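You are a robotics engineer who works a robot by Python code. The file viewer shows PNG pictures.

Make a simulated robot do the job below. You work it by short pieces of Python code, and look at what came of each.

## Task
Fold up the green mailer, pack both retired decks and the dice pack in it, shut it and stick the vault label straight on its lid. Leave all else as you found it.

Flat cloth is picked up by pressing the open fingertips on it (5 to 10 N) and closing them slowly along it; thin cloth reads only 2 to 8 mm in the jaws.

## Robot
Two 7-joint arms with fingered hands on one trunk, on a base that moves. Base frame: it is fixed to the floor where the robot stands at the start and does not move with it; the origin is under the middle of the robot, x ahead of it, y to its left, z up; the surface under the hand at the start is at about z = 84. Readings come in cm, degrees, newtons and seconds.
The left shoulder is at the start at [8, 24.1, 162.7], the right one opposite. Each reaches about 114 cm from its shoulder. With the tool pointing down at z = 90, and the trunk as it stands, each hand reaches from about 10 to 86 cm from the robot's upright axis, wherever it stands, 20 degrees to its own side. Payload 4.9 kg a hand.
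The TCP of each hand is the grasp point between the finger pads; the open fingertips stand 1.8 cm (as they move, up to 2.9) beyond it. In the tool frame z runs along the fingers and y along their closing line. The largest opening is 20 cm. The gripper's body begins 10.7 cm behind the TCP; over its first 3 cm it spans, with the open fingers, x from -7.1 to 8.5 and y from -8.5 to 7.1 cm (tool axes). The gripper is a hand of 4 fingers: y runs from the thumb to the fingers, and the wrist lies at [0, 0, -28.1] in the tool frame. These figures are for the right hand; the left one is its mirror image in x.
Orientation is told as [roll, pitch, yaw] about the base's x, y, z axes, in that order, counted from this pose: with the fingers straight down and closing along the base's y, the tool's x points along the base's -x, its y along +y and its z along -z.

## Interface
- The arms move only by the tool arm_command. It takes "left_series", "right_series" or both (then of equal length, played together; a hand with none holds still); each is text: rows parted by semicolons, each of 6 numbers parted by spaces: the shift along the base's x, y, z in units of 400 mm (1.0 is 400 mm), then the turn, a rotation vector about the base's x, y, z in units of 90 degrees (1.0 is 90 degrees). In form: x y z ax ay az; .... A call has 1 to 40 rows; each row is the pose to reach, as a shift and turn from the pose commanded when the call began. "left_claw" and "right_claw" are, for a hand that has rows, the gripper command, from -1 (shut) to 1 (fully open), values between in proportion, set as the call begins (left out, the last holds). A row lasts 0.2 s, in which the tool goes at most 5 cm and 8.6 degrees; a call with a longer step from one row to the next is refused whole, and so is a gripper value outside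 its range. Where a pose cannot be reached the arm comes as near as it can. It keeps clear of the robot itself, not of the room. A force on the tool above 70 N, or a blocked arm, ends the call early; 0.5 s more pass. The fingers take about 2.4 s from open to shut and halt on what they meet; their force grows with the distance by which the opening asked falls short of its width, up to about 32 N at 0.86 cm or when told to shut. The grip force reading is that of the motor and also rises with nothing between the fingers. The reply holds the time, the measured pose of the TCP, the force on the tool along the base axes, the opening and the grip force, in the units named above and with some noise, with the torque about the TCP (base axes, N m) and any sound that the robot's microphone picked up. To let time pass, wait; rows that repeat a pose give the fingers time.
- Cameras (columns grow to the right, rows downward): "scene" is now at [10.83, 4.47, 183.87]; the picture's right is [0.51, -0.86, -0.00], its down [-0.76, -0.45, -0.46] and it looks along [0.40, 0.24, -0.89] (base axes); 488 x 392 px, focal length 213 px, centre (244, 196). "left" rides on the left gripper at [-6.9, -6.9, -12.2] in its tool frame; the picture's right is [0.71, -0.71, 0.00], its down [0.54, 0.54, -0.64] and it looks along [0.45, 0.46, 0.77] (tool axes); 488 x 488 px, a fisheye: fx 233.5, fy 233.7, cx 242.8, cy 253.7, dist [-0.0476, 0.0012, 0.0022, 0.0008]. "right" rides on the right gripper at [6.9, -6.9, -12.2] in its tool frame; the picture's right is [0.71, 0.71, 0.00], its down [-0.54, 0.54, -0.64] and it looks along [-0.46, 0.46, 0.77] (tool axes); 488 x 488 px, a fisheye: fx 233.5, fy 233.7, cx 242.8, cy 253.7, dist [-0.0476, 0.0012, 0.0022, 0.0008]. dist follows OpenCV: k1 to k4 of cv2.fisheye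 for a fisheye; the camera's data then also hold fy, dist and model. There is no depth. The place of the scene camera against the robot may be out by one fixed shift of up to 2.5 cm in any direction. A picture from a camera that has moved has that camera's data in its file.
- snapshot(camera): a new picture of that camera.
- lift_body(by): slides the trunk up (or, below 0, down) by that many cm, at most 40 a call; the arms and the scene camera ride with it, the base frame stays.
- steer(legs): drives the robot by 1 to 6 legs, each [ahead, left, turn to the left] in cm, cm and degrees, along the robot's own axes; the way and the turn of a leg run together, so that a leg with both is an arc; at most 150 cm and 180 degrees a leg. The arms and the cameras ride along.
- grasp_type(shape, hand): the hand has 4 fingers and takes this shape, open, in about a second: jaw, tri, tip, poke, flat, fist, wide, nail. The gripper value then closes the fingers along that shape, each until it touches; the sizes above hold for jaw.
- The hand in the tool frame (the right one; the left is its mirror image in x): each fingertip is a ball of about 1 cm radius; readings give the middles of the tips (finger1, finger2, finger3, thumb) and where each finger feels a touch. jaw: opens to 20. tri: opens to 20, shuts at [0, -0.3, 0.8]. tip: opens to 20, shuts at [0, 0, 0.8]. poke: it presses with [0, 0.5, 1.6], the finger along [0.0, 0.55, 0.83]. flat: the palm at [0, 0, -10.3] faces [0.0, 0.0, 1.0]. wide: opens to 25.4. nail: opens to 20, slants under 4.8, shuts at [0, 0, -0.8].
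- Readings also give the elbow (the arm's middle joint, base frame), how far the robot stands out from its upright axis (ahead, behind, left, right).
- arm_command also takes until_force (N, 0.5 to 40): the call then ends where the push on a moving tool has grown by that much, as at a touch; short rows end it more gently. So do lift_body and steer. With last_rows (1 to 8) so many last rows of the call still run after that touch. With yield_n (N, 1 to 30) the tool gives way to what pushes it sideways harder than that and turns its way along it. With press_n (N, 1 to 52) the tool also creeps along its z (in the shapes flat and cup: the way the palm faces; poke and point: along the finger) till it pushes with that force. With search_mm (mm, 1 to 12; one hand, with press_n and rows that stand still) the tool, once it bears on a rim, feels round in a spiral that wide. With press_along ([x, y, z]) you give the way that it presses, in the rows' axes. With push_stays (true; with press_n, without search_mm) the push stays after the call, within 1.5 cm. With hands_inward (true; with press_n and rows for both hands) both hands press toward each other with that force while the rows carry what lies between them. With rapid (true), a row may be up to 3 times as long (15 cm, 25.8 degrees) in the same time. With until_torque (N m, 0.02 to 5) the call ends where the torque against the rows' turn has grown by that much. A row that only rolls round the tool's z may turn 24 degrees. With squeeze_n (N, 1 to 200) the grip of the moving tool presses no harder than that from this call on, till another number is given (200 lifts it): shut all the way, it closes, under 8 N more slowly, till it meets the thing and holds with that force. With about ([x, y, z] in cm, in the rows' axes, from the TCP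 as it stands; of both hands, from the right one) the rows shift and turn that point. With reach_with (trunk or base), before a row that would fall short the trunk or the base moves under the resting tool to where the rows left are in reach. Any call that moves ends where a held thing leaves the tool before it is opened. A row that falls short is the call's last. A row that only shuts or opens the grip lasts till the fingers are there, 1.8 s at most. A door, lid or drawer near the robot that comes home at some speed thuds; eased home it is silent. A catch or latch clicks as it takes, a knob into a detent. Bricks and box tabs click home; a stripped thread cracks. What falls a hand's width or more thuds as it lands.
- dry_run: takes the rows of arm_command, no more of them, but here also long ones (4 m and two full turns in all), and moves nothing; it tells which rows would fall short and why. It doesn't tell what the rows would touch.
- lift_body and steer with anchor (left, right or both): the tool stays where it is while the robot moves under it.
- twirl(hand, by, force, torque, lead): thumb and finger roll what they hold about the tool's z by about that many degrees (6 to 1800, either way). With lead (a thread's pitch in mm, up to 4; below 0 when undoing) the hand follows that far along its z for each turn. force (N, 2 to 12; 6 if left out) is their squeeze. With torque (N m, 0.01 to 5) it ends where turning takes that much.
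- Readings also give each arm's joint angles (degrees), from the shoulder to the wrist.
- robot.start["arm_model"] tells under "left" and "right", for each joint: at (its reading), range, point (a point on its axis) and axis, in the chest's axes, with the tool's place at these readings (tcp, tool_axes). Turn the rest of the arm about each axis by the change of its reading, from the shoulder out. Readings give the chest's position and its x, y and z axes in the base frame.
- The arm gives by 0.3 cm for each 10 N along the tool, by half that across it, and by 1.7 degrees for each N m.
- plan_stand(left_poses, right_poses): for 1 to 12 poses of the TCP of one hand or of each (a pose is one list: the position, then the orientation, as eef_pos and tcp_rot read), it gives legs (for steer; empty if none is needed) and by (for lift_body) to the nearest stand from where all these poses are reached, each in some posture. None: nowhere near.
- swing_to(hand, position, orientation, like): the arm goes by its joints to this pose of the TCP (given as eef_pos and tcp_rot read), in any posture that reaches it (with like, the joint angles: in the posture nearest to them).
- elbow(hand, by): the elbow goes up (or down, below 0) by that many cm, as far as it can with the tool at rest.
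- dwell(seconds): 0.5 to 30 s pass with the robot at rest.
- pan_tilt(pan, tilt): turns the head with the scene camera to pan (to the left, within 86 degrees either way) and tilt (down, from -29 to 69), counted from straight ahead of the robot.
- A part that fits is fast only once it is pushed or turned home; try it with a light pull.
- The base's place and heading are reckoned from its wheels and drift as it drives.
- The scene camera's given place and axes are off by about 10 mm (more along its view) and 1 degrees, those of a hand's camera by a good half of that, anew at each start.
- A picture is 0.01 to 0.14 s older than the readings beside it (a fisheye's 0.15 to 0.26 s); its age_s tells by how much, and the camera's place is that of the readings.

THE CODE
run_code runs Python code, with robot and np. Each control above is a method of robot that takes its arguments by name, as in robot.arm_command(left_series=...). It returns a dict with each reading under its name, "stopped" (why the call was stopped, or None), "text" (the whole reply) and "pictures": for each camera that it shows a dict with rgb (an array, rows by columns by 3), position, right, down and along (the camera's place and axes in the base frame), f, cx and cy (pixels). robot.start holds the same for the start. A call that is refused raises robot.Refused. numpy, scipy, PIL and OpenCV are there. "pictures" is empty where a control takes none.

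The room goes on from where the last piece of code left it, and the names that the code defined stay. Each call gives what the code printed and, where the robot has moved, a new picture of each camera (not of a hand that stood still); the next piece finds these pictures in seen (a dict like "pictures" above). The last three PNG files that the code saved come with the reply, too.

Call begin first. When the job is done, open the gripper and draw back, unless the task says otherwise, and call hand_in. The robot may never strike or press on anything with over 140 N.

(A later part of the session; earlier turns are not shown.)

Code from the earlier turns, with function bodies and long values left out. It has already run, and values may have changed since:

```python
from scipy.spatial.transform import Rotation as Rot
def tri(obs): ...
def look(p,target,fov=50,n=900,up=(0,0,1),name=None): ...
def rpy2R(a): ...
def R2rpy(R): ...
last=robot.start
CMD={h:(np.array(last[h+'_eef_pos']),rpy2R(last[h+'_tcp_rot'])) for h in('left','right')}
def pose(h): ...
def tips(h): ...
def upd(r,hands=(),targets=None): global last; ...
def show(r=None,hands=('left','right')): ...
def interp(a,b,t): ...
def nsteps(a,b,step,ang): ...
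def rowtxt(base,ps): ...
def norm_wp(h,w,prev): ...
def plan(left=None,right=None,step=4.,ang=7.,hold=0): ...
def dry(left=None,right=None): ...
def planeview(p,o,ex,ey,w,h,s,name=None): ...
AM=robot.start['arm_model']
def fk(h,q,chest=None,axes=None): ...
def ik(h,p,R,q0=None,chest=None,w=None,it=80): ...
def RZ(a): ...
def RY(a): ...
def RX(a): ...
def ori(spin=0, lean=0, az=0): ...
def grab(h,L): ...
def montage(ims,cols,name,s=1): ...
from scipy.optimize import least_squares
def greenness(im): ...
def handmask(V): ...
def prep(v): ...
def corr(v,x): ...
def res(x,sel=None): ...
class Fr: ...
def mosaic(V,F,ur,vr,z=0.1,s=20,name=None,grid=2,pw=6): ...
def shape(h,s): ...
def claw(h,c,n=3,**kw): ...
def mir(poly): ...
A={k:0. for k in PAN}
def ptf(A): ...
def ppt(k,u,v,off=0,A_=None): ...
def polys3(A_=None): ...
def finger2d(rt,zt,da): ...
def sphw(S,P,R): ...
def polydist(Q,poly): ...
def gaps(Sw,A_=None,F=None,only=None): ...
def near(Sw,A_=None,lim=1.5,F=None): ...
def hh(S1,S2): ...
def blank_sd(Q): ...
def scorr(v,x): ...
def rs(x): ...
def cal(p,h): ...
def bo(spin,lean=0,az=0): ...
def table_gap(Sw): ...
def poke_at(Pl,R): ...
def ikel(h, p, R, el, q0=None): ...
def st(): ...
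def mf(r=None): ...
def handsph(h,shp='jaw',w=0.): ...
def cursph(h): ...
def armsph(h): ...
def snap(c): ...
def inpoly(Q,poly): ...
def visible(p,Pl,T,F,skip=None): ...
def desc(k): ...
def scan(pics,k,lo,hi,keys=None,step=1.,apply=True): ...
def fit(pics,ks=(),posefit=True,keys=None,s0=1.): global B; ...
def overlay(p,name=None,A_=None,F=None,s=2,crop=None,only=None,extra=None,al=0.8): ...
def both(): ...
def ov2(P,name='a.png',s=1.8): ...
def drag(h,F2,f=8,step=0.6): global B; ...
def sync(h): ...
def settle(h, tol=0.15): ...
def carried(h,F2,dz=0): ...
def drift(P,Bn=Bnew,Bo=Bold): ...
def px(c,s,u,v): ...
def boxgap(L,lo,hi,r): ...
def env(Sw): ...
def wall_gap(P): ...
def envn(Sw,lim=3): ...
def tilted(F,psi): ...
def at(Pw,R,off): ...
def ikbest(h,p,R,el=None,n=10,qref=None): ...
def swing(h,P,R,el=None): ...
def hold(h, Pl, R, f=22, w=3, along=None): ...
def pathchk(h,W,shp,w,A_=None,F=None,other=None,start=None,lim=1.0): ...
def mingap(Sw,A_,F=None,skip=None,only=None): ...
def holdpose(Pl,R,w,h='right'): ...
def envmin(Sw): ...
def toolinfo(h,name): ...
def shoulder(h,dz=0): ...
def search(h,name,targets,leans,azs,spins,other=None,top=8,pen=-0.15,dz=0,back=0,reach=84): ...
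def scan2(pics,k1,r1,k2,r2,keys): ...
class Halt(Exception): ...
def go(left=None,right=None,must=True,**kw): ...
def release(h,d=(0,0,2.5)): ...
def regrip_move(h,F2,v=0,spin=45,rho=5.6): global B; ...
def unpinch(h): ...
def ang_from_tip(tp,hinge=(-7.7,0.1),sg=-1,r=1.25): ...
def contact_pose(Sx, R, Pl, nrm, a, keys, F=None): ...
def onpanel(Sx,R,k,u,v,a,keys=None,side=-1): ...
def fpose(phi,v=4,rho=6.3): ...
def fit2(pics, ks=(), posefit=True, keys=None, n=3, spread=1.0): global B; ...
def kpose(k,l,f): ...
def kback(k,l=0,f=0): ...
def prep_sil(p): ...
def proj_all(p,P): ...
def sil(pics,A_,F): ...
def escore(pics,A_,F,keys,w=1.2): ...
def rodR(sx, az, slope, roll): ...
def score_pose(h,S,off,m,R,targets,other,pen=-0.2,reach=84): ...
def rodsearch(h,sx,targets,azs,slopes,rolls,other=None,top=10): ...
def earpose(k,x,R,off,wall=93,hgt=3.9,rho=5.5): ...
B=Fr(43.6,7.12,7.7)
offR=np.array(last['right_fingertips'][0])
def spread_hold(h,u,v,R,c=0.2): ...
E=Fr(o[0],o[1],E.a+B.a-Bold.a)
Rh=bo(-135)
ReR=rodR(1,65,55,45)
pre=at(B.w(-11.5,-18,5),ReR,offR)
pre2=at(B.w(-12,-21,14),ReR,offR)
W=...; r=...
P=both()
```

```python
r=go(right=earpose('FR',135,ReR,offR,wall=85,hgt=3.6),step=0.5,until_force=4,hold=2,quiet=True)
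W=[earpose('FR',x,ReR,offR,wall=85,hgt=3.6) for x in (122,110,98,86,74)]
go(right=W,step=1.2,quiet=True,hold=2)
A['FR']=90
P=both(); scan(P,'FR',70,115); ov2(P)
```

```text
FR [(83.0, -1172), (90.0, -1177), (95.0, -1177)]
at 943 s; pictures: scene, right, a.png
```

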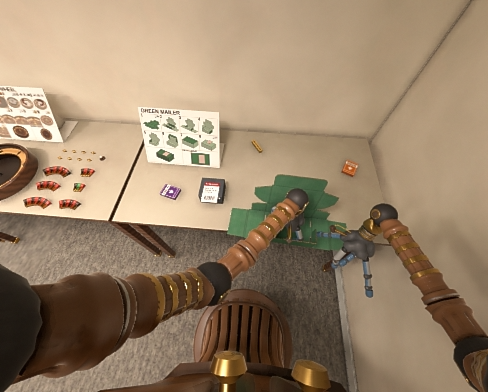

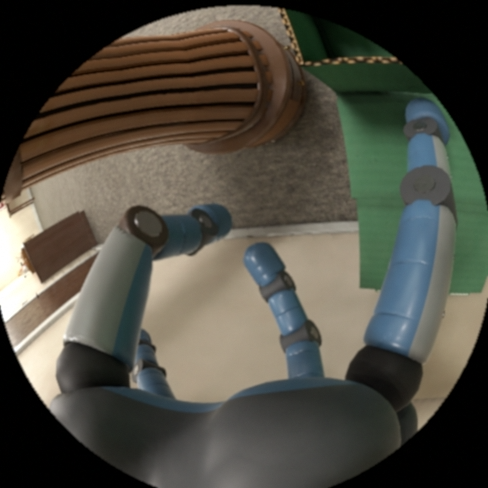

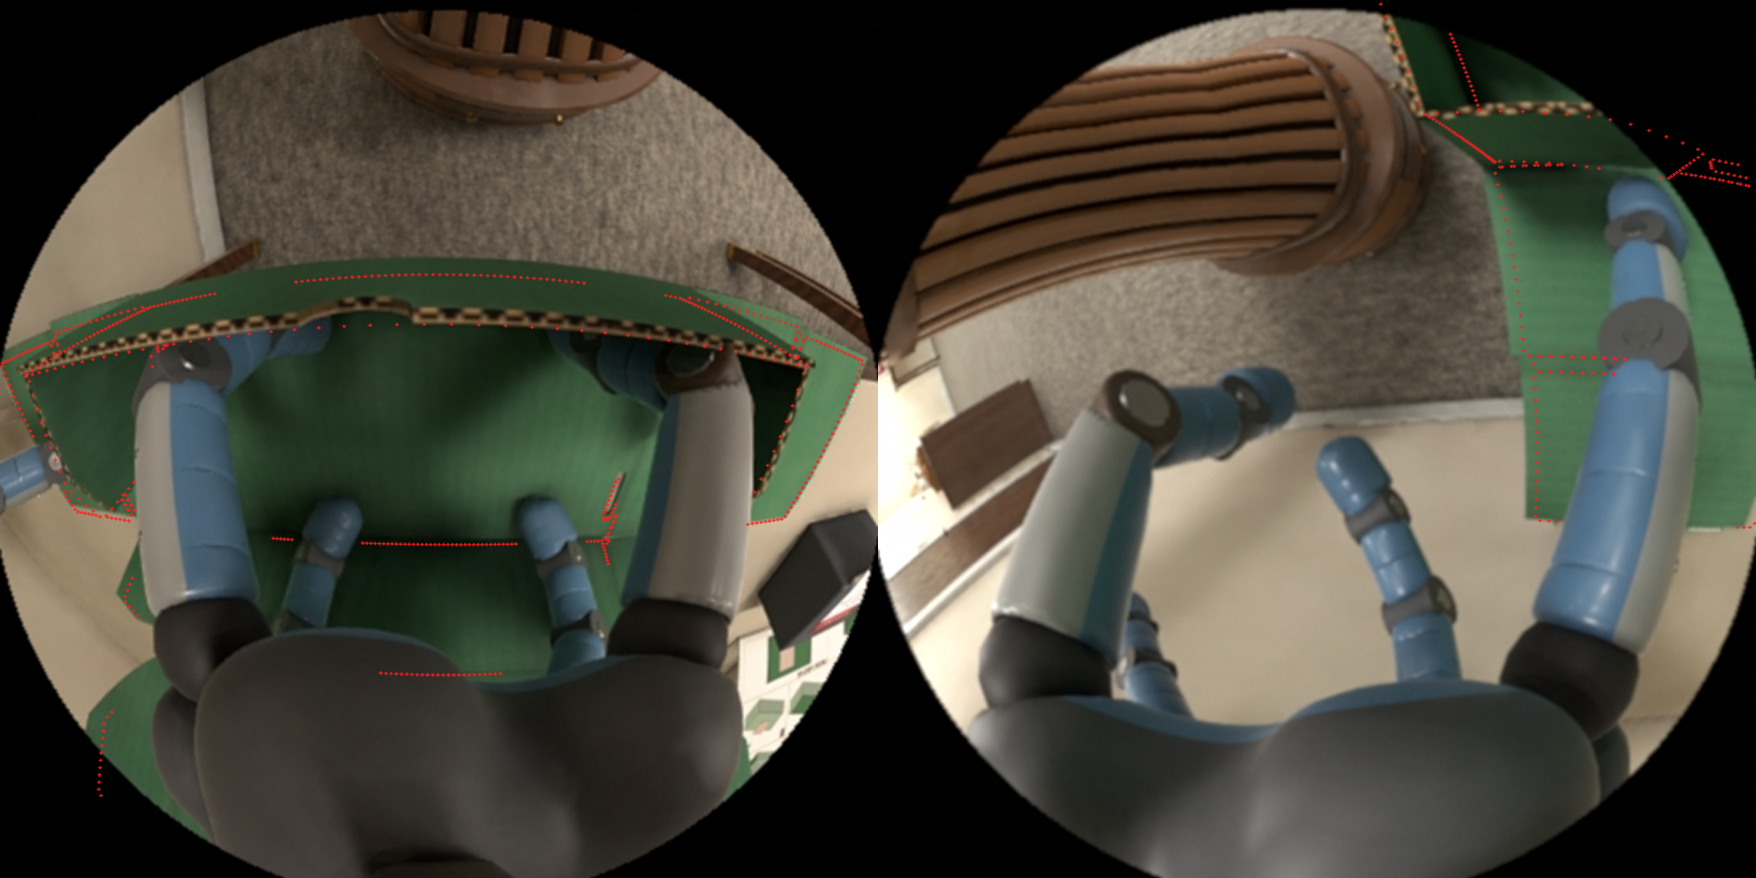

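```python
A['FR']=88; A['K']=86; A['lid']=-5
SL=sphw(handsph('left','jaw',12),*holdpose((0.7,1.8),Rh,12,'left')); print(near(SL,lim=3))
def eartargets(k,xs,wall=85,hgt=3.6,rho=5.5):
    su=-1 if k[0]=='F' else 1; sv=1 if k[1]=='L' else -1; T=[]
    for x in xs:
        a=dict(A,**{k[0]:wall,k:x}); T.append((ppt(k,su*(7.7+hgt),sv*(11.6+rho),-1.35,a),a,[k]))
    return T
T=eartargets('KR',[-5,30,60,90,115,133])
for o in rodsearch('right',1,T,range(60,150,10),range(20,80,10),range(-90,100,15),other=SL,top=14): print(o)
print(E.l(B.w(0,0,0)))
```

```text
{'base': (0.0, 2.9, [5.6, 6.7, 1.4]), 'F': (1.25, 31.9, [-10.3, 8.2, 2.5]), 'K': (-0.34, 11.9, [10.6, -4.6, 0.9]), 'FL': (2.21, 31.9, [-10.3, 14.1, 3.5]), 'KL': (2.35, 1.9, [10.6, 8.2, 0.9]), 'lid': (0.49, 10.9, [14.7, -4.3, 1.4]), 'DL': (2.15, 0.9, [14.7, 7.9, 1.6])}
(3.1, 90, 60, 30, 'pan', 76, 21)
(2.0, 90, 60, 15, 'pan', 74, 15)
(1.9, 90, 50, 45, 'pan', 80, 29)
(1.7, 100, 50, 45, 'pan', 82, 29)
(1.5, 90, 60, 45, 'pan', 78, 28)
(1.4, 90, 50, 30, 'table', 78, 19)
(1.4, 100, 50, 30, 'table', 80, 19)
(1.4, 100, 60, 45, 'pan', 79, 28)
(1.1, 90, 70, 45, 'pan', 76, 31)
(1.1, 100, 60, 30, 'pan', 77, 21)
(1.0, 90, 50, 0, 'table', 75, 3)
(1.0, 90, 70, 15, 'pan', 73, 24)
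(1.0, 90, 70, 30, 'pan', 74, 27)
(1.0, 100, 70, 45, 'pan', 77, 31)
[4.19 5.76 0.  ]
at 943 s; pictures: none, as the robot has not moved
```

```python
ReK=rodR(1,90,60,30)
W=[earpose('KR',x,ReK,offR,wall=85,hgt=3.6) for x in range(-8,134,10)]
p1=at(B.w(-2,-19,12),ReK,offR); p2=at(B.w(4,-24,10),ReK,offR); p3=at(B.w(11,-23,5),ReK,offR); p4=at(B.w(11,-18,4),ReK,offR)
up=(CMD['right'][0]+B.R@np.array([0,-2,6.]),None)
pathchk('right',[up,p1,p2,p3,p4,W[0]],'tip',2,other=SL,lim=3)
for x,w in zip(range(-8,134,10),W):
    a=dict(A,K=85,KR=x); S=sphw(handsph('right','tip',2),*w); print(x,B.l(w[0]).round(1),near(S,a,2.0),envn(S,6),round(hh(S,SL),1))
print(dry(right=[up,p1,p2,p3,p4]+W)['text'])
for w in (p2,p3,W[0],W[-1]):
    q,e,pts=ikbest('right',*w); print(q.round(),round(e,2),[round(float(wall_gap(p)),1) for p in pts])
```

```text
{'FR': (1.62, 2.9, 0), 'KR': (0.7, 2.5, 5), 'OR': (2.69, 2.9, 5), 'DR': (2.08, 60.0, 4), 'table': (2.2, 2.9, 5), 'rwall': (1.3, 22.9, 2)}
-8 [  4.3 -30.    6.2] {'KR': (-0.32, 1.9, [13.4, -18.5, -0.7])} {'table': (2.2, 2.9)} 10.5
2 [  3.4 -30.3   6.3] {'KR': (-0.11, 2.5, [12.3, -17.9, -1.1])} {'table': (2.3, 2.9)} 10.6
12 [  2.4 -30.4   6.3] {'KR': (0.01, 2.9, [11.2, -17.2, -1.2])} {'table': (2.4, 2.9)} 10.6
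22 [  1.4 -30.4   6.4] {'KR': (0.02, 2.9, [11.2, -17.2, -1.2])} {'table': (2.5, 2.9)} 10.5
32 [  0.4 -30.1   6.5] {'KR': (0.04, 2.9, [11.2, -17.2, -1.2])} {'table': (2.5, 2.9)} 10.3
42 [ -0.5 -29.7   6.6] {'KR': (0.06, 2.9, [11.2, -17.2, -1.3])} {'table': (2.6, 2.9)} 10.0
52 [ -1.3 -29.2   6.7] {'KR': (0.07, 2.9, [11.2, -17.2, -1.3])} {'table': (2.7, 2.9)} 9.6
62 [ -2.  -28.5   6.7] {'KR': (0.08, 2.9, [11.2, -17.2, -1.3])} {'table': (2.8, 2.9)} 9.1
72 [ -2.6 -27.7   6.8] {'KR': (0.09, 2.9, [11.2, -17.1, -1.3])} {'table': (2.8, 2.9)} 8.6
82 [ -3.  -26.8   6.8] {'KR': (0.1, 2.9, [11.2, -17.1, -1.3])} {'table': (2.8, 2.9)} 7.9
92 [ -3.3 -25.9   6.8] {'KR': (0.1, 2.9, [11.2, -17.1, -1.3])} {'table': (2.9, 2.9)} 7.2
102 [ -3.4 -24.9   6.8] {'KR': (0.1, 2.9, [11.2, -17.1, -1.3])} {'table': (2.9, 2.9)} 6.4
112 [ -3.3 -23.9   6.8] {'KR': (0.1, 2.9, [11.2, -17.1, -1.3])} {'table': (2.9, 2.9)} 5.6
122 [ -3.1 -23.    6.8] {'KR': (0.09, 2.9, [11.2, -17.1, -1.3])} {'table': (2.8, 2.9)} 4.7
132 [ -2.7 -22.1   6.8] {'KR': (0.08, 2.9, [11.2, -17.0, -1.3])} {'table': (2.8, 2.9)} 3.7
right hand would fall short: row 5, 6, 7, 8, 9, 10, 11, 12, 13, 21 (row 5: joint 1 at its end (1 is at the shoulder); short by 6.1 cm and 0.0 degrees; another posture of the arm reaches the last pose; with reach_with the robot looks for a place from which the rows are in reach)
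right fingertips at the last pose, as now bent (base frame): [[47.4, -1.1, 87.9], [44.7, -15.6, 89.5], [39.9, -28.2, 95.9], [41.1, -14.3, 90.5]]
right hand would fall short: row 5, 6, 7, 8, 9, 10, 11, 12, 13, 21 (row 5: joint 1 at its end (1 is at the shoulder); short by 6.1 cm and 0.0 degrees; another posture of the arm reaches the last pose; with reach_with the robot looks for a place from which the rows are in reach)
right fingertips at the last pose, as now bent (base frame): [[47.4, -1.1, 87.9], [44.7, -15.6, 89.5], [39.9, -28.2, 95.9], [41.1, -14.3, 90.5]]
[ -13.   23.   55.   82.  -38. -105.  -18.] 0.01 [44.3, 44.4, 45.5, 45.4, 37.3, 18.4, 17.6]
[ 60.  42. -80.  62.  37. -97.  31.] 0.0 [44.3, 44.4, 36.5, 19.8, 17.6, 19.0, 18.2]
[ 59.  41. -85.  66.  39. -96.  38.] 0.0 [44.3, 44.4, 36.8, 20.9, 20.3, 25.2, 24.3]
[  70.   31.  -91.   83.   30. -106.   44.] 0.04 [44.3, 44.4, 37.9, 24.2, 25.7, 33.6, 32.7]
at 943 s; pictures: scene
```

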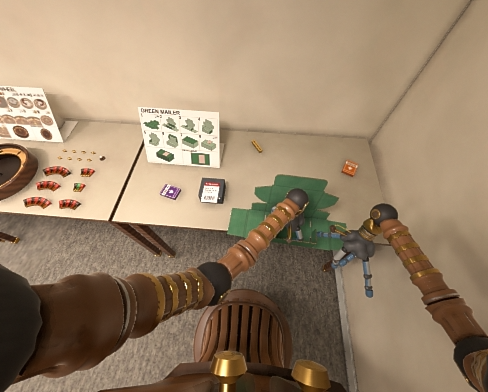

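```python
p1=at(B.w(-4,-18,15),ReK,offR)
up=(CMD['right'][0]+B.R@np.array([0,-1.5,7.]),None)
pathchk('right',[up,p1],'tip',2,other=cursph('left'),lim=8)
go(right=[up],quiet=True,step=2.5); st()
r=robot.elbow(hand='right',by=-6); upd(r); st()
print(r['text'][:300])
```

```text
{'base': (4.22, 2.9, 0), 'F': (4.64, 2.9, 0), 'FR': (1.52, 2.9, 0), 'OR': (3.48, 2.9, 0), 'SR': (5.99, 2.9, 0), 'IR': (6.53, 2.9, 0), 'table': (3.7, 2.9, 0), 'rwall': (7.7, 22.9, 1)}
left B [-1.06  1.55  2.21] q [-54.4, 18.4, 18.4, 67.6, -5.7, -84.7, -10.3] elbow [5.87, 28.11, 122.19] wall 79.2
right B [-15.81 -22.84  13.63] q [-83.8, -46.5, 66.7, 101.7, 64.0, -100.8, 82.4] elbow [5.8, -38.95, 131.57] wall 13.2
left B [-1.03  1.58  2.18] q [-54.4, 18.4, 18.5, 67.5, -5.7, -84.7, -10.2] elbow [5.77, 28.13, 122.13] wall 79.3
right B [-15.52 -22.82  13.51] q [-77.0, -34.1, 73.3, 101.4, 51.2, -112.7, 74.3] elbow [2.58, -31.8, 125.46] wall 20.8
t: 945.1
left_eef_pos: [42.12, 8.5, 86.18]
left_tcp_rot: [0.3, -0.1, -128.1]
left_ft_force: [-0.8, -1.1, 15.8]
left_still pressing with: 16
left_torque: [0.06, 0.0, 0.05]
left_gripper_width: 12.07
left_finger_force: 0.1
left_shape: jaw
left_fingertips: [[-7.0, 0.01, 0.85], [0.02, 6.92, 0.79], [7.01,
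at 945 s; pictures: scene, right
```

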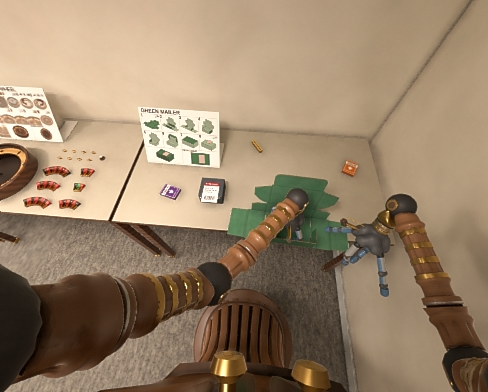

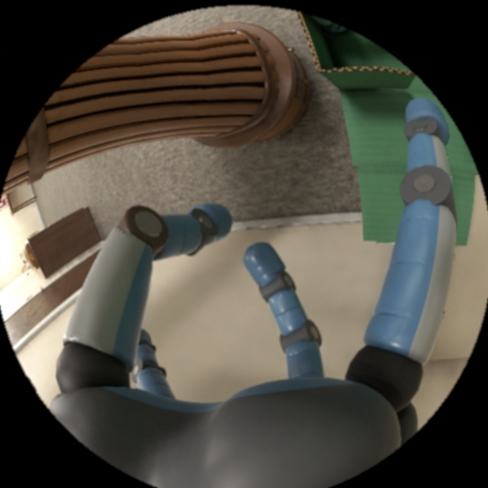

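```python
def armsq(h,q):
    _,_,pts,_=fk(h,q); S=[]
    for a,b,r in((pts[1],pts[3],6.5),(pts[3],pts[5],4.5),(pts[5],pts[6],4.5)):
        for t in np.linspace(0,1,10): S.append([*(a+(b-a)*t),r,70])
    return np.array(S)
def swingchk(h,q1,shp,w,other=None,n=25):
    q0=np.array(last[h+'_joint angles'],float); worst={}; p0=fk(h,q0)[0]; p1=fk(h,q1)[0]; dev=0
    for t in np.linspace(0,1,n):
        q=q0+(q1-q0)*t; p,R,pts,_=fk(h,q); Sw=np.r_[sphw(handsph(h,shp,w),p,R),armsq(h,q)]
        g={'pan':(round(float(mingap(Sw,A).min()),1),0),**env(Sw)}
        if other is not None: g['other']=(round(hh(Sw,other),1),0)
        dev=max(dev,np.linalg.norm(p-(p0+(p1-p0)*t)))
        for a,b in g.items():
            if a not in worst or b[0]<worst[a][0]: worst[a]=(b[0],b[1],round(t,2))
    return {a:b for a,b in worst.items() if b[0]<15},round(dev,1)
def iknear(h,p,R,q0):
    lim=np.array(AM[h]['range']); q0=np.array(q0,float)
    def f(q):
        t,Rt,pts,_=fk(h,q); return np.r_[(t-p)*3,Rot.from_matrix(Rt@R.T).as_rotvec()*100,(q-q0)*0.02]
    s=least_squares(f,np.clip(q0,lim[:,0]+2,lim[:,1]-2),bounds=(lim[:,0]+1,lim[:,1]-1),max_nfev=100); q=s.x; t,Rt,pts,_=fk(h,q)
    return q,round(float(np.linalg.norm(t-p)+30*Rot.from_matrix(Rt@R.T).magnitude()),2),pts
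OL_=np.r_[cursph('left'),armsph('left')]
for tgt in [at(B.w(-4,-18,15),ReK,offR),at(B.w(-8,-17,18),ReK,offR)]:
  for q0 in ([-13,23,55,82,-38,-105,-18],[60,42,-80,62,37,-97,31],[20,25,0,85,0,-105,0]):
    q,e,pts=iknear('right',*tgt,q0); print(q.round(),e,pts[3].round(),swingchk('right',q,'tip',2,OL_))
```

```text
[ -46.   18.   84.  104.  -39. -114.  -22.] 0.02 [ 11.   1. 121.] ({'pan': (2.7, 0, np.float64(0.21)), 'table': (9.3, 2.9, np.float64(0.29)), 'rwall': (7.7, 22.9, np.float64(1.0)), 'other': (9.3, 0, np.float64(0.33))}, np.float64(5.7))
[  91.   42. -103.  104.   39. -114.   44.] 0.01 [  8. -36. 129.] ({'pan': (-1.2, 0, np.float64(0.75)), 'table': (8.4, 2.9, np.float64(0.04)), 'rwall': (7.7, 22.9, np.float64(1.0)), 'other': (-6.8, 0, np.float64(0.42))}, np.float64(42.9))
[ -46.   18.   84.  104.  -39. -114.  -22.] 0.04 [ 11.   1. 121.] ({'pan': (2.7, 0, np.float64(0.21)), 'table': (9.3, 2.9, np.float64(0.29)), 'rwall': (7.7, 22.9, np.float64(1.0)), 'other': (9.3, 0, np.float64(0.33))}, np.float64(5.7))
[ -57.   22.   99.  113.  -46. -114.  -31.] 0.02 [ 10.   5. 122.] ({'pan': (3.5, 0, np.float64(0.04)), 'table': (9.9, 2.9, np.float64(0.0)), 'rwall': (8.9, 22.9, np.float64(0.92)), 'other': (6.7, 0, np.float64(1.0))}, np.float64(8.7))
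[  96.   48. -109.  113.   46. -114.   52.] 0.01 [  6. -40. 132.] ({'pan': (-0.0, 0, np.float64(0.08)), 'table': (8.6, 2.9, np.float64(0.04)), 'rwall': (5.7, 70.0, np.float64(1.0)), 'other': (-7.6, 0, np.float64(0.38))}, np.float64(45.4))
[ 106.  -17.  -70.  116.  -39. -114.  -24.] 3.56 [  5.   3. 120.] ({'pan': (2.9, 0, np.float64(0.83)), 'table': (8.6, 2.9, np.float64(0.04)), 'rwall': (9.8, 22.9, np.float64(1.0)), 'other': (2.7, 0, np.float64(0.75))}, np.float64(27.4))
at 945 s; pictures: none, as the robot has not moved
```

```python
def swingq(h,P,R,q):
    r=robot.swing_to(hand=h,position=[float(x) for x in P],orientation=[float(x) for x in R2rpy(R)],like=[float(x) for x in q]); upd(r,[h],{h:(np.array(P,float),R)})
    print(r['stopped'],r[h+'_eef_pos'],r[h+'_joint angles'],r[h+'_elbow']); return r
tgt=at(B.w(-1,-19,14),ReK,offR)
q,e,pts=iknear('right',*tgt,[-13,23,55,82,-38,-105,-18]); print(q.round(),e,pts[3].round(),swingchk('right',q,'tip',2,OL_))
go(right=(CMD['right'][0]+[0,0,2],None),quiet=True)
print(swingchk('right',q,'tip',2,OL_))
swingq('right',*tgt,q); st()
p2=at(B.w(6,-22,9),ReK,offR); p3=at(B.w(11,-22,4.5),ReK,offR); p4=at(B.w(11,-18,4),ReK,offR)
pathchk('right',[p2,p3,p4,W[0]],'tip',2,other=SL,lim=5)
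print(dry(right=[p2,p3,p4]+W)['text'])
```

```text
[ -33.   16.   68.   98.  -36. -114.  -18.] 0.01 [ 13.  -2. 121.] ({'pan': (0.4, 0, np.float64(0.42)), 'table': (6.6, 2.9, np.float64(0.42)), 'rwall': (6.6, 22.9, np.float64(1.0)), 'other': (7.6, 0, np.float64(0.38))}, np.float64(7.1))
({'pan': (0.9, 0, np.float64(0.46)), 'table': (7.3, 2.9, np.float64(0.5)), 'rwall': (6.6, 22.9, np.float64(1.0)), 'other': (8.1, 0, np.float64(0.42))}, np.float64(7.4))
None [40.48, -25.7, 100.65] [-31.7, 15.0, 66.8, 99.0, -34.4, -114.9, -17.5] [12.58, -1.66, 120.36]
left B [-1.11  1.58  2.18] q [-54.5, 18.4, 18.5, 67.6, -5.7, -84.8, -10.3] elbow [5.89, 28.18, 122.2] wall 79.3
right B [ -6.75 -32.18  16.65] q [-31.7, 15.0, 66.8, 99.0, -34.4, -114.9, -17.5] elbow [12.58, -1.66, 120.36] wall 48.8
{'K': (4.46, 2.9, 3), 'KR': (0.7, 2.5, 3), 'OR': (2.69, 2.9, 3), 'SR': (3.96, 2.9, 3), 'IR': (4.05, 12.9, 3), 'DR': (2.08, 60.0, 2), 'table': (2.2, 2.9, 3), 'rwall': (2.9, 22.9, 1)}
every row is in reach
right fingertips at the last pose, as now bent (base frame): [[47.5, -1.4, 88.0], [44.8, -15.9, 89.6], [40.0, -28.5, 96.0], [41.2, -14.7, 90.5]]
every row is in reach
right fingertips at the last pose, as now bent (base frame): [[47.5, -1.4, 88.0], [44.8, -15.9, 89.6], [40.0, -28.5, 96.0], [41.2, -14.7, 90.5]]
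at 950 s; pictures: scene, right
```

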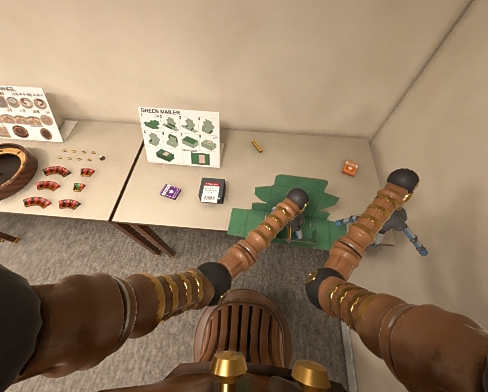

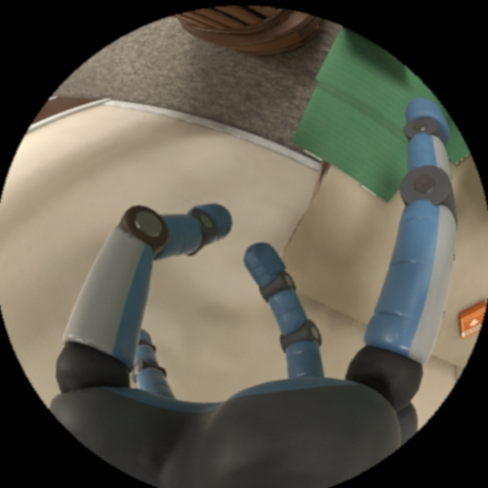

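```python
release('left',(0,0,1.2))
claw('left',-0.4,n=8)
hold('left',(0.7,1.8),Rh,8,w=6)
go(left=(None,None),left_claw=0.2,hold=9,press_n=8,press_along=[0,0,-1],push_stays=True,quiet=True)
go(left=(None,None),hold=6,press_n=16,press_along=[0,0,-1],push_stays=True,quiet=True); print(mf()['left'],last['left_gripper_width'],B.l(pose('left')[0]))
p2=at(B.w(6,-21.2,9),ReK,offR); p3=at(B.w(11,-21.2,4.5),ReK,offR); p4=at(B.w(11,-18,4),ReK,offR)
r=go(right=[p2],step=2,quiet=True); st()
P=both(); ov2(P)
```

```text
hold [-0.94, -0.2, 6.08] [[-2.0, -1.0, 1.4], [3.7, -1.1, 1.4], [3.6, 4.6, 1.5], [-1.9, 4.5, 1.4]]
[-1.64, -0.18, 15.0] 12.01 [0.85 1.66 2.16]
left B [0.96 1.7  2.16] q [-52.3, 20.6, 17.9, 64.5, -6.2, -83.8, -11.5] elbow [7.62, 27.32, 123.03] wall 78.2
right B [  0.24 -34.63  11.49] q [-18.6, 25.7, 62.4, 80.3, -42.2, -102.3, -17.5] elbow [21.01, -0.77, 123.58] wall 48.2
at 967 s; pictures: scene, right, left, a.png
```

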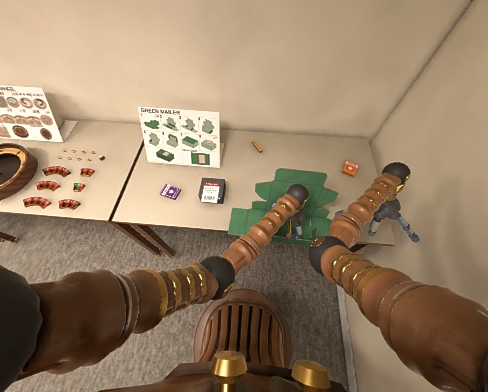

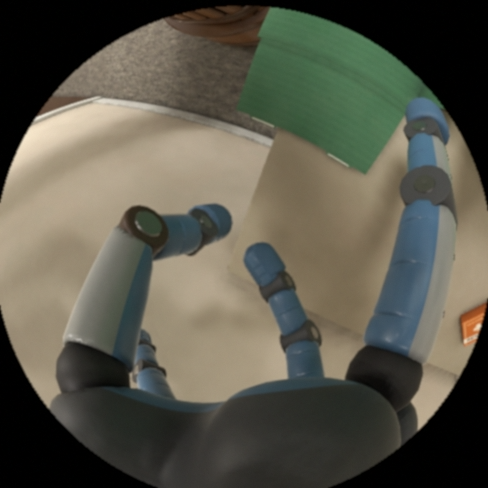

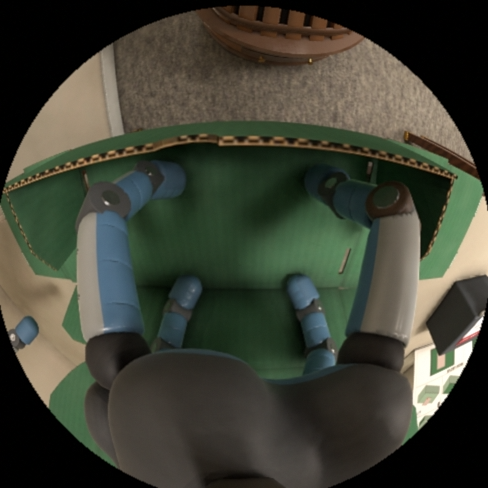

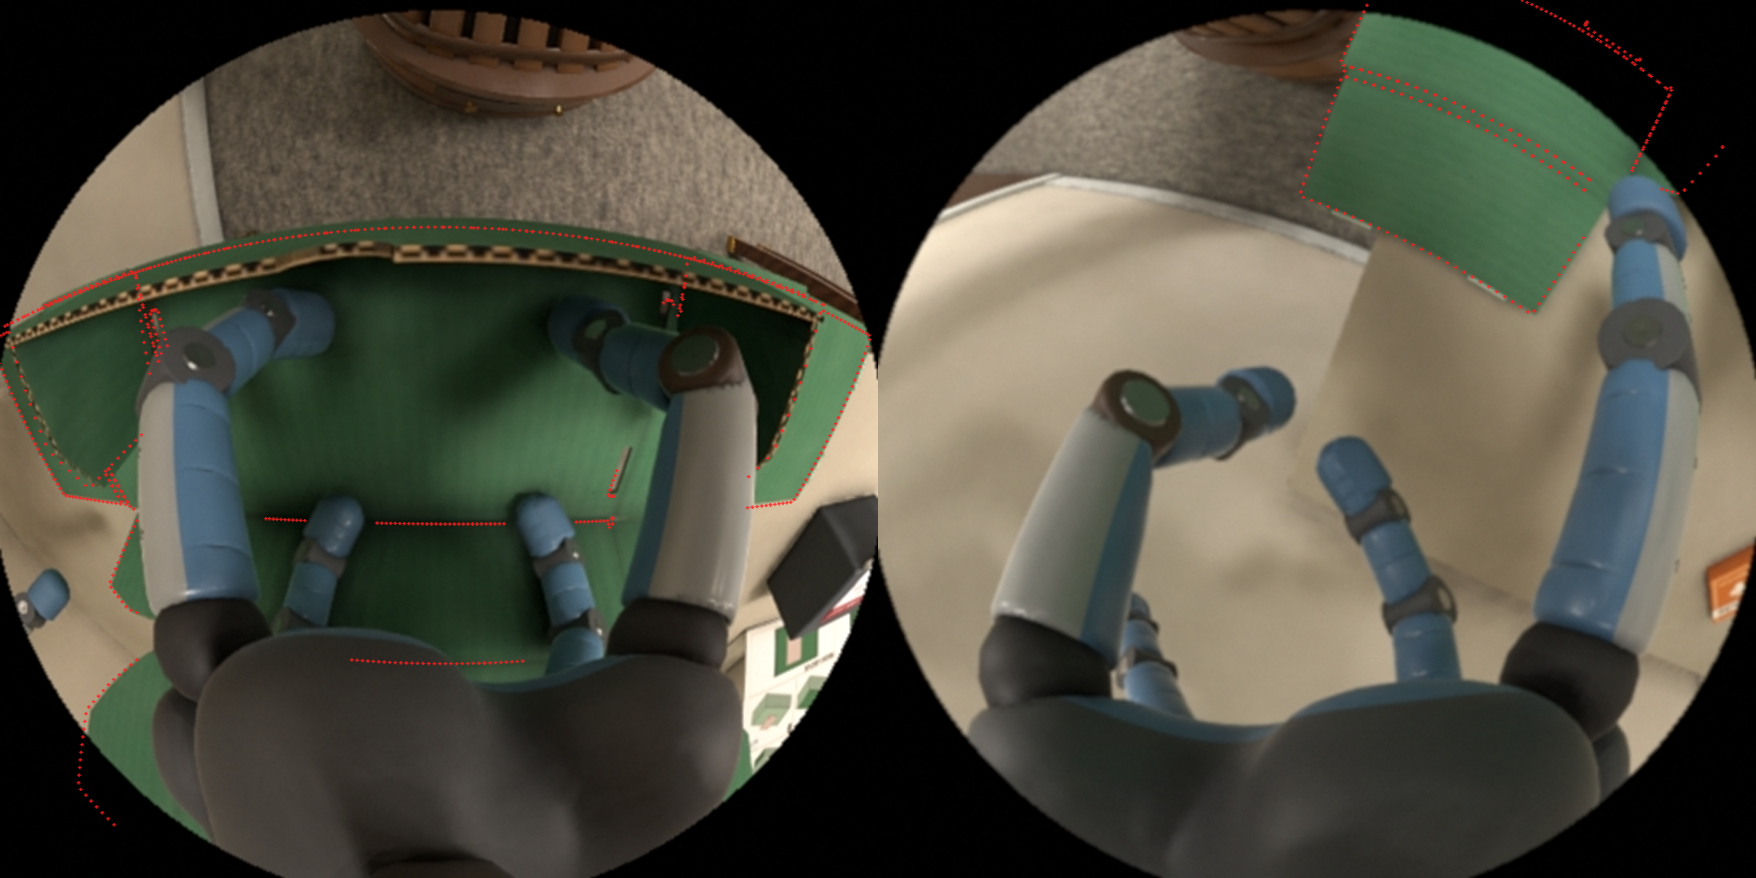

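```python
A['F']=85; A['K']=82
p3=at(B.w(11.5,-21.2,4.5),ReK,offR); p4=at(B.w(11.5,-18,4),ReK,offR)
r=go(right=[p3,p4],step=1.2,until_force=3,quiet=True); print(r['stopped'],last['right_ft_force'],B.l(tips('right')[0])); st()
if not r['stopped']:
    W=[earpose('KR',x,ReK,offR,wall=82,hgt=3.6) for x in range(-8,63,10)]
    r=go(right=W,step=1.0,until_force=4,quiet=True); print(r['stopped'],last['right_ft_force'],B.l(tips('right')[0])); st()
A['KR']=60
P=both(); ov2(P)
```

```text
None [0.8, 0.0, 0.5] [ 11.57 -17.99   4.05]
left B [0.96 1.74 2.33] q [-52.4, 20.6, 17.8, 64.4, -6.4, -83.7, -11.5] elbow [7.62, 27.32, 123.03] wall 78.2
right B [  5.78 -31.16   6.77] q [-14.5, 31.8, 60.4, 64.1, -45.8, -93.8, -9.6] elbow [24.88, -0.64, 126.43] wall 47.6
None [-0.3, -1.4, -0.4] [  3.7  -15.44   4.06]
left B [0.86 1.52 2.23] q [-52.3, 20.7, 17.9, 64.3, -6.2, -83.6, -11.5] elbow [7.62, 27.32, 123.03] wall 78.2
right B [ -1.99 -28.39   6.93] q [-29.8, 19.5, 65.3, 80.6, -35.6, -101.4, -8.2] elbow [15.58, -0.26, 121.64] wall 49.6
at 975 s; pictures: scene, right, a.png
```

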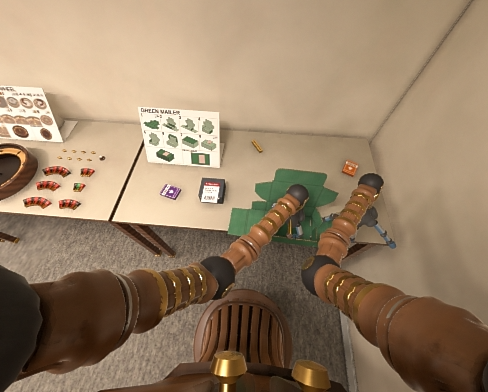

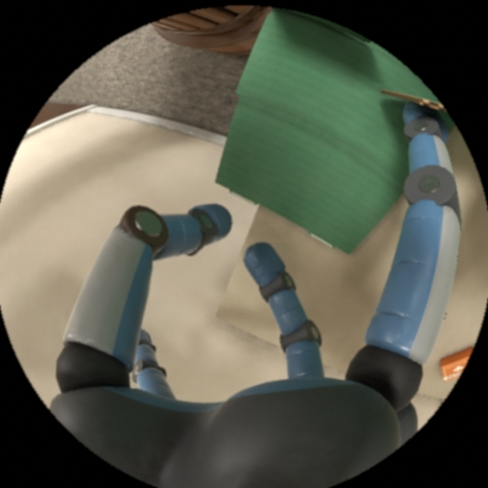

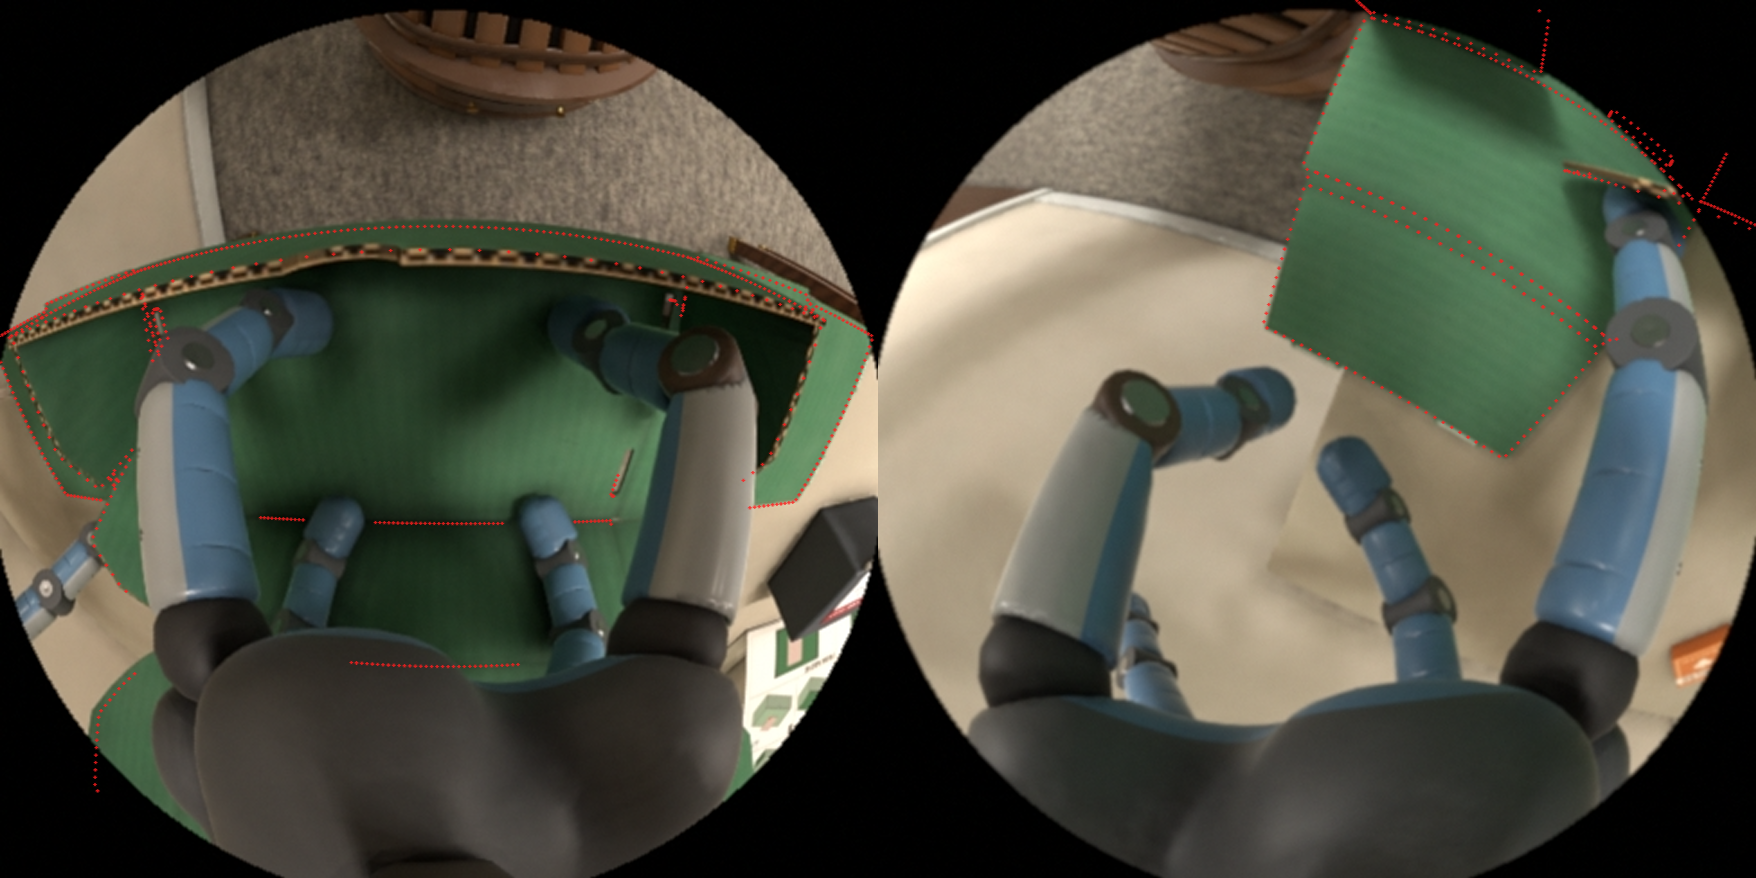

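```python
W=[earpose('KR',x,ReK,offR,wall=83,hgt=3.6) for x in list(range(72,133,10))+[138]]
r=go(right=W,step=0.8,until_force=4,hold=2,quiet=True); print(r['stopped'],last['right_ft_force'],B.l(tips('right')[0])); st()
A['KR']=130
P0=both()
W=[earpose('KR',x,ReK,offR,wall=83,hgt=3.6) for x in (122,110,98,86,74)]
go(right=W,step=1.2,quiet=True,hold=2)
I0=overlay(P0[1],s=1.8)
A['KR']=90
P=both(); montage([I0,overlay(P[1],s=1.8)],2,'a.png')
```

```text
None [0.5, -0.3, 0.4] [ 3.49 -8.49  4.17]
left B [0.84 1.52 2.21] q [-52.3, 20.7, 17.9, 64.2, -6.2, -83.7, -11.5] elbow [7.67, 27.65, 122.86] wall 78.5
right B [ -2.24 -21.71   6.95] q [-41.0, 16.8, 67.5, 83.6, -31.7, -104.9, -0.9] elbow [12.59, 0.76, 120.76] wall 51.1
at 981 s; pictures: scene, right, a.png
```

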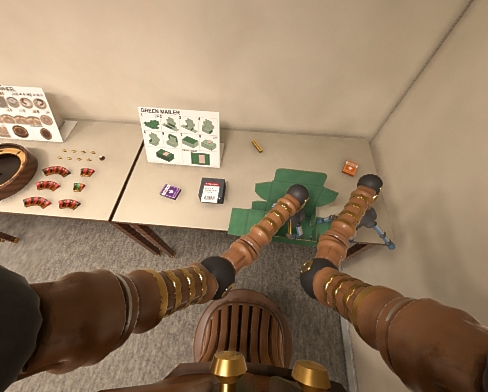

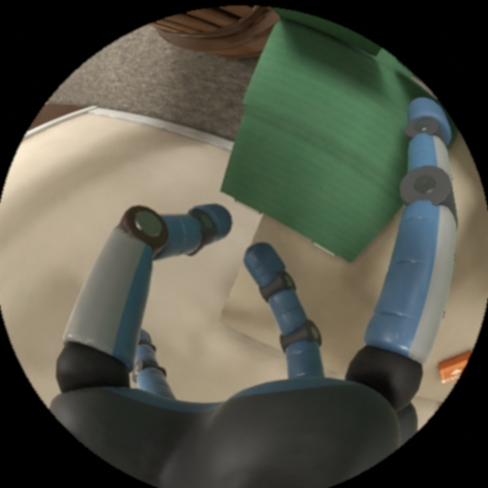

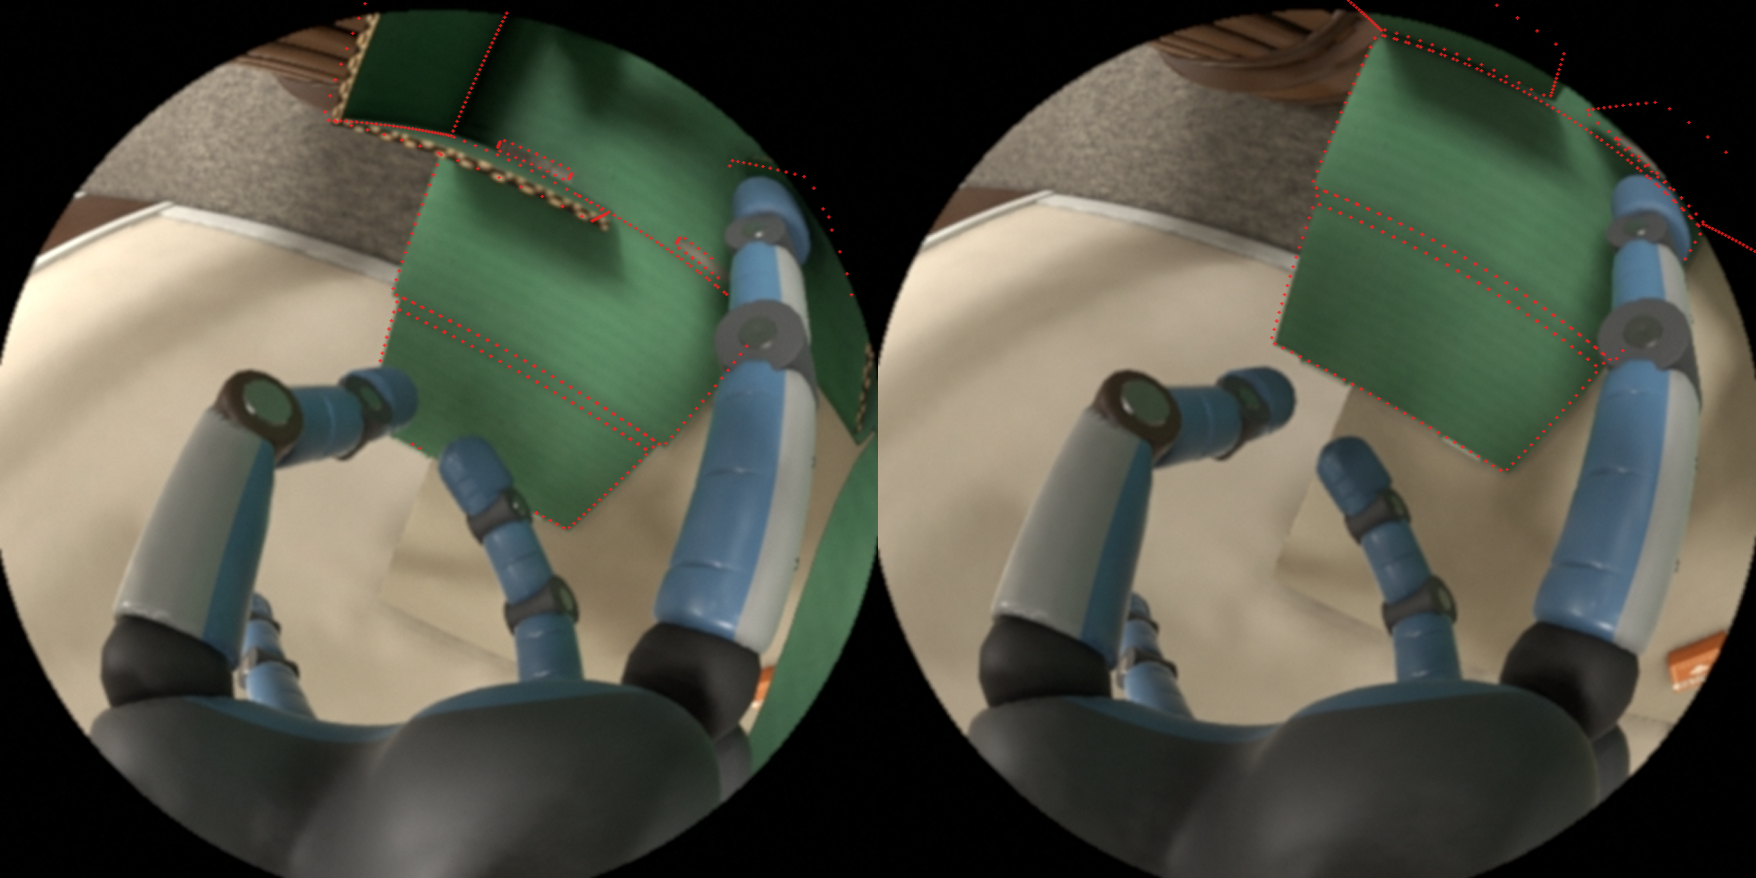

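```python
up=(CMD['right'][0]+B.R@np.array([-3,-2,9.]),None)
pathchk('right',[up],'tip',2,other=cursph('left'),lim=4)
go(right=[up],quiet=True,step=2.5); st()
A['KR']=92
SRh=sphw(handsph('right','jaw',12),*holdpose((0.7,-1.8),bo(45),12,'right'))
T=eartargets('KL',[-8,10,30,60,90,115,136],wall=82)
for o in rodsearch('left',-1,T,range(-130,-60,10),range(50,90,6),range(-75,20,15),other=SRh,top=10): print(o)
P=both(); ov2(P)
```

```text
{'FR': (3.37, 2.9, 0), 'KR': (1.77, 2.9, 0), 'OR': (3.67, 2.9, 0), 'table': (3.9, 2.9, 0)}
left B [0.83 1.52 2.22] q [-52.3, 20.7, 17.9, 64.3, -6.2, -83.7, -11.4] elbow [7.78, 27.68, 122.77] wall 78.5
right B [ -5.73 -29.59  16.05] q [-36.1, 15.1, 68.4, 98.5, -33.9, -114.8, -14.6] elbow [12.36, -1.09, 120.67] wall 49.4
(1.2, -100, 68, -45, 'disp', 80, 30)
(0.7, -100, 68, -30, 'pan', 78, 25)
(0.6, -110, 68, -60, 'pan', 82, 36)
(0.6, -100, 62, -45, 'disp', 80, 29)
(0.5, -100, 62, -30, 'disp', 79, 22)
(0.3, -100, 56, -30, 'disp', 79, 20)
(0.2, -100, 68, -60, 'pan', 81, 36)
(0.1, -110, 56, -45, 'pan', 83, 28)
(-0.0, -110, 62, -60, 'pan', 83, 36)
(-0.0, -110, 62, -45, 'pan', 82, 29)
at 982 s; pictures: scene, right, a.png
```

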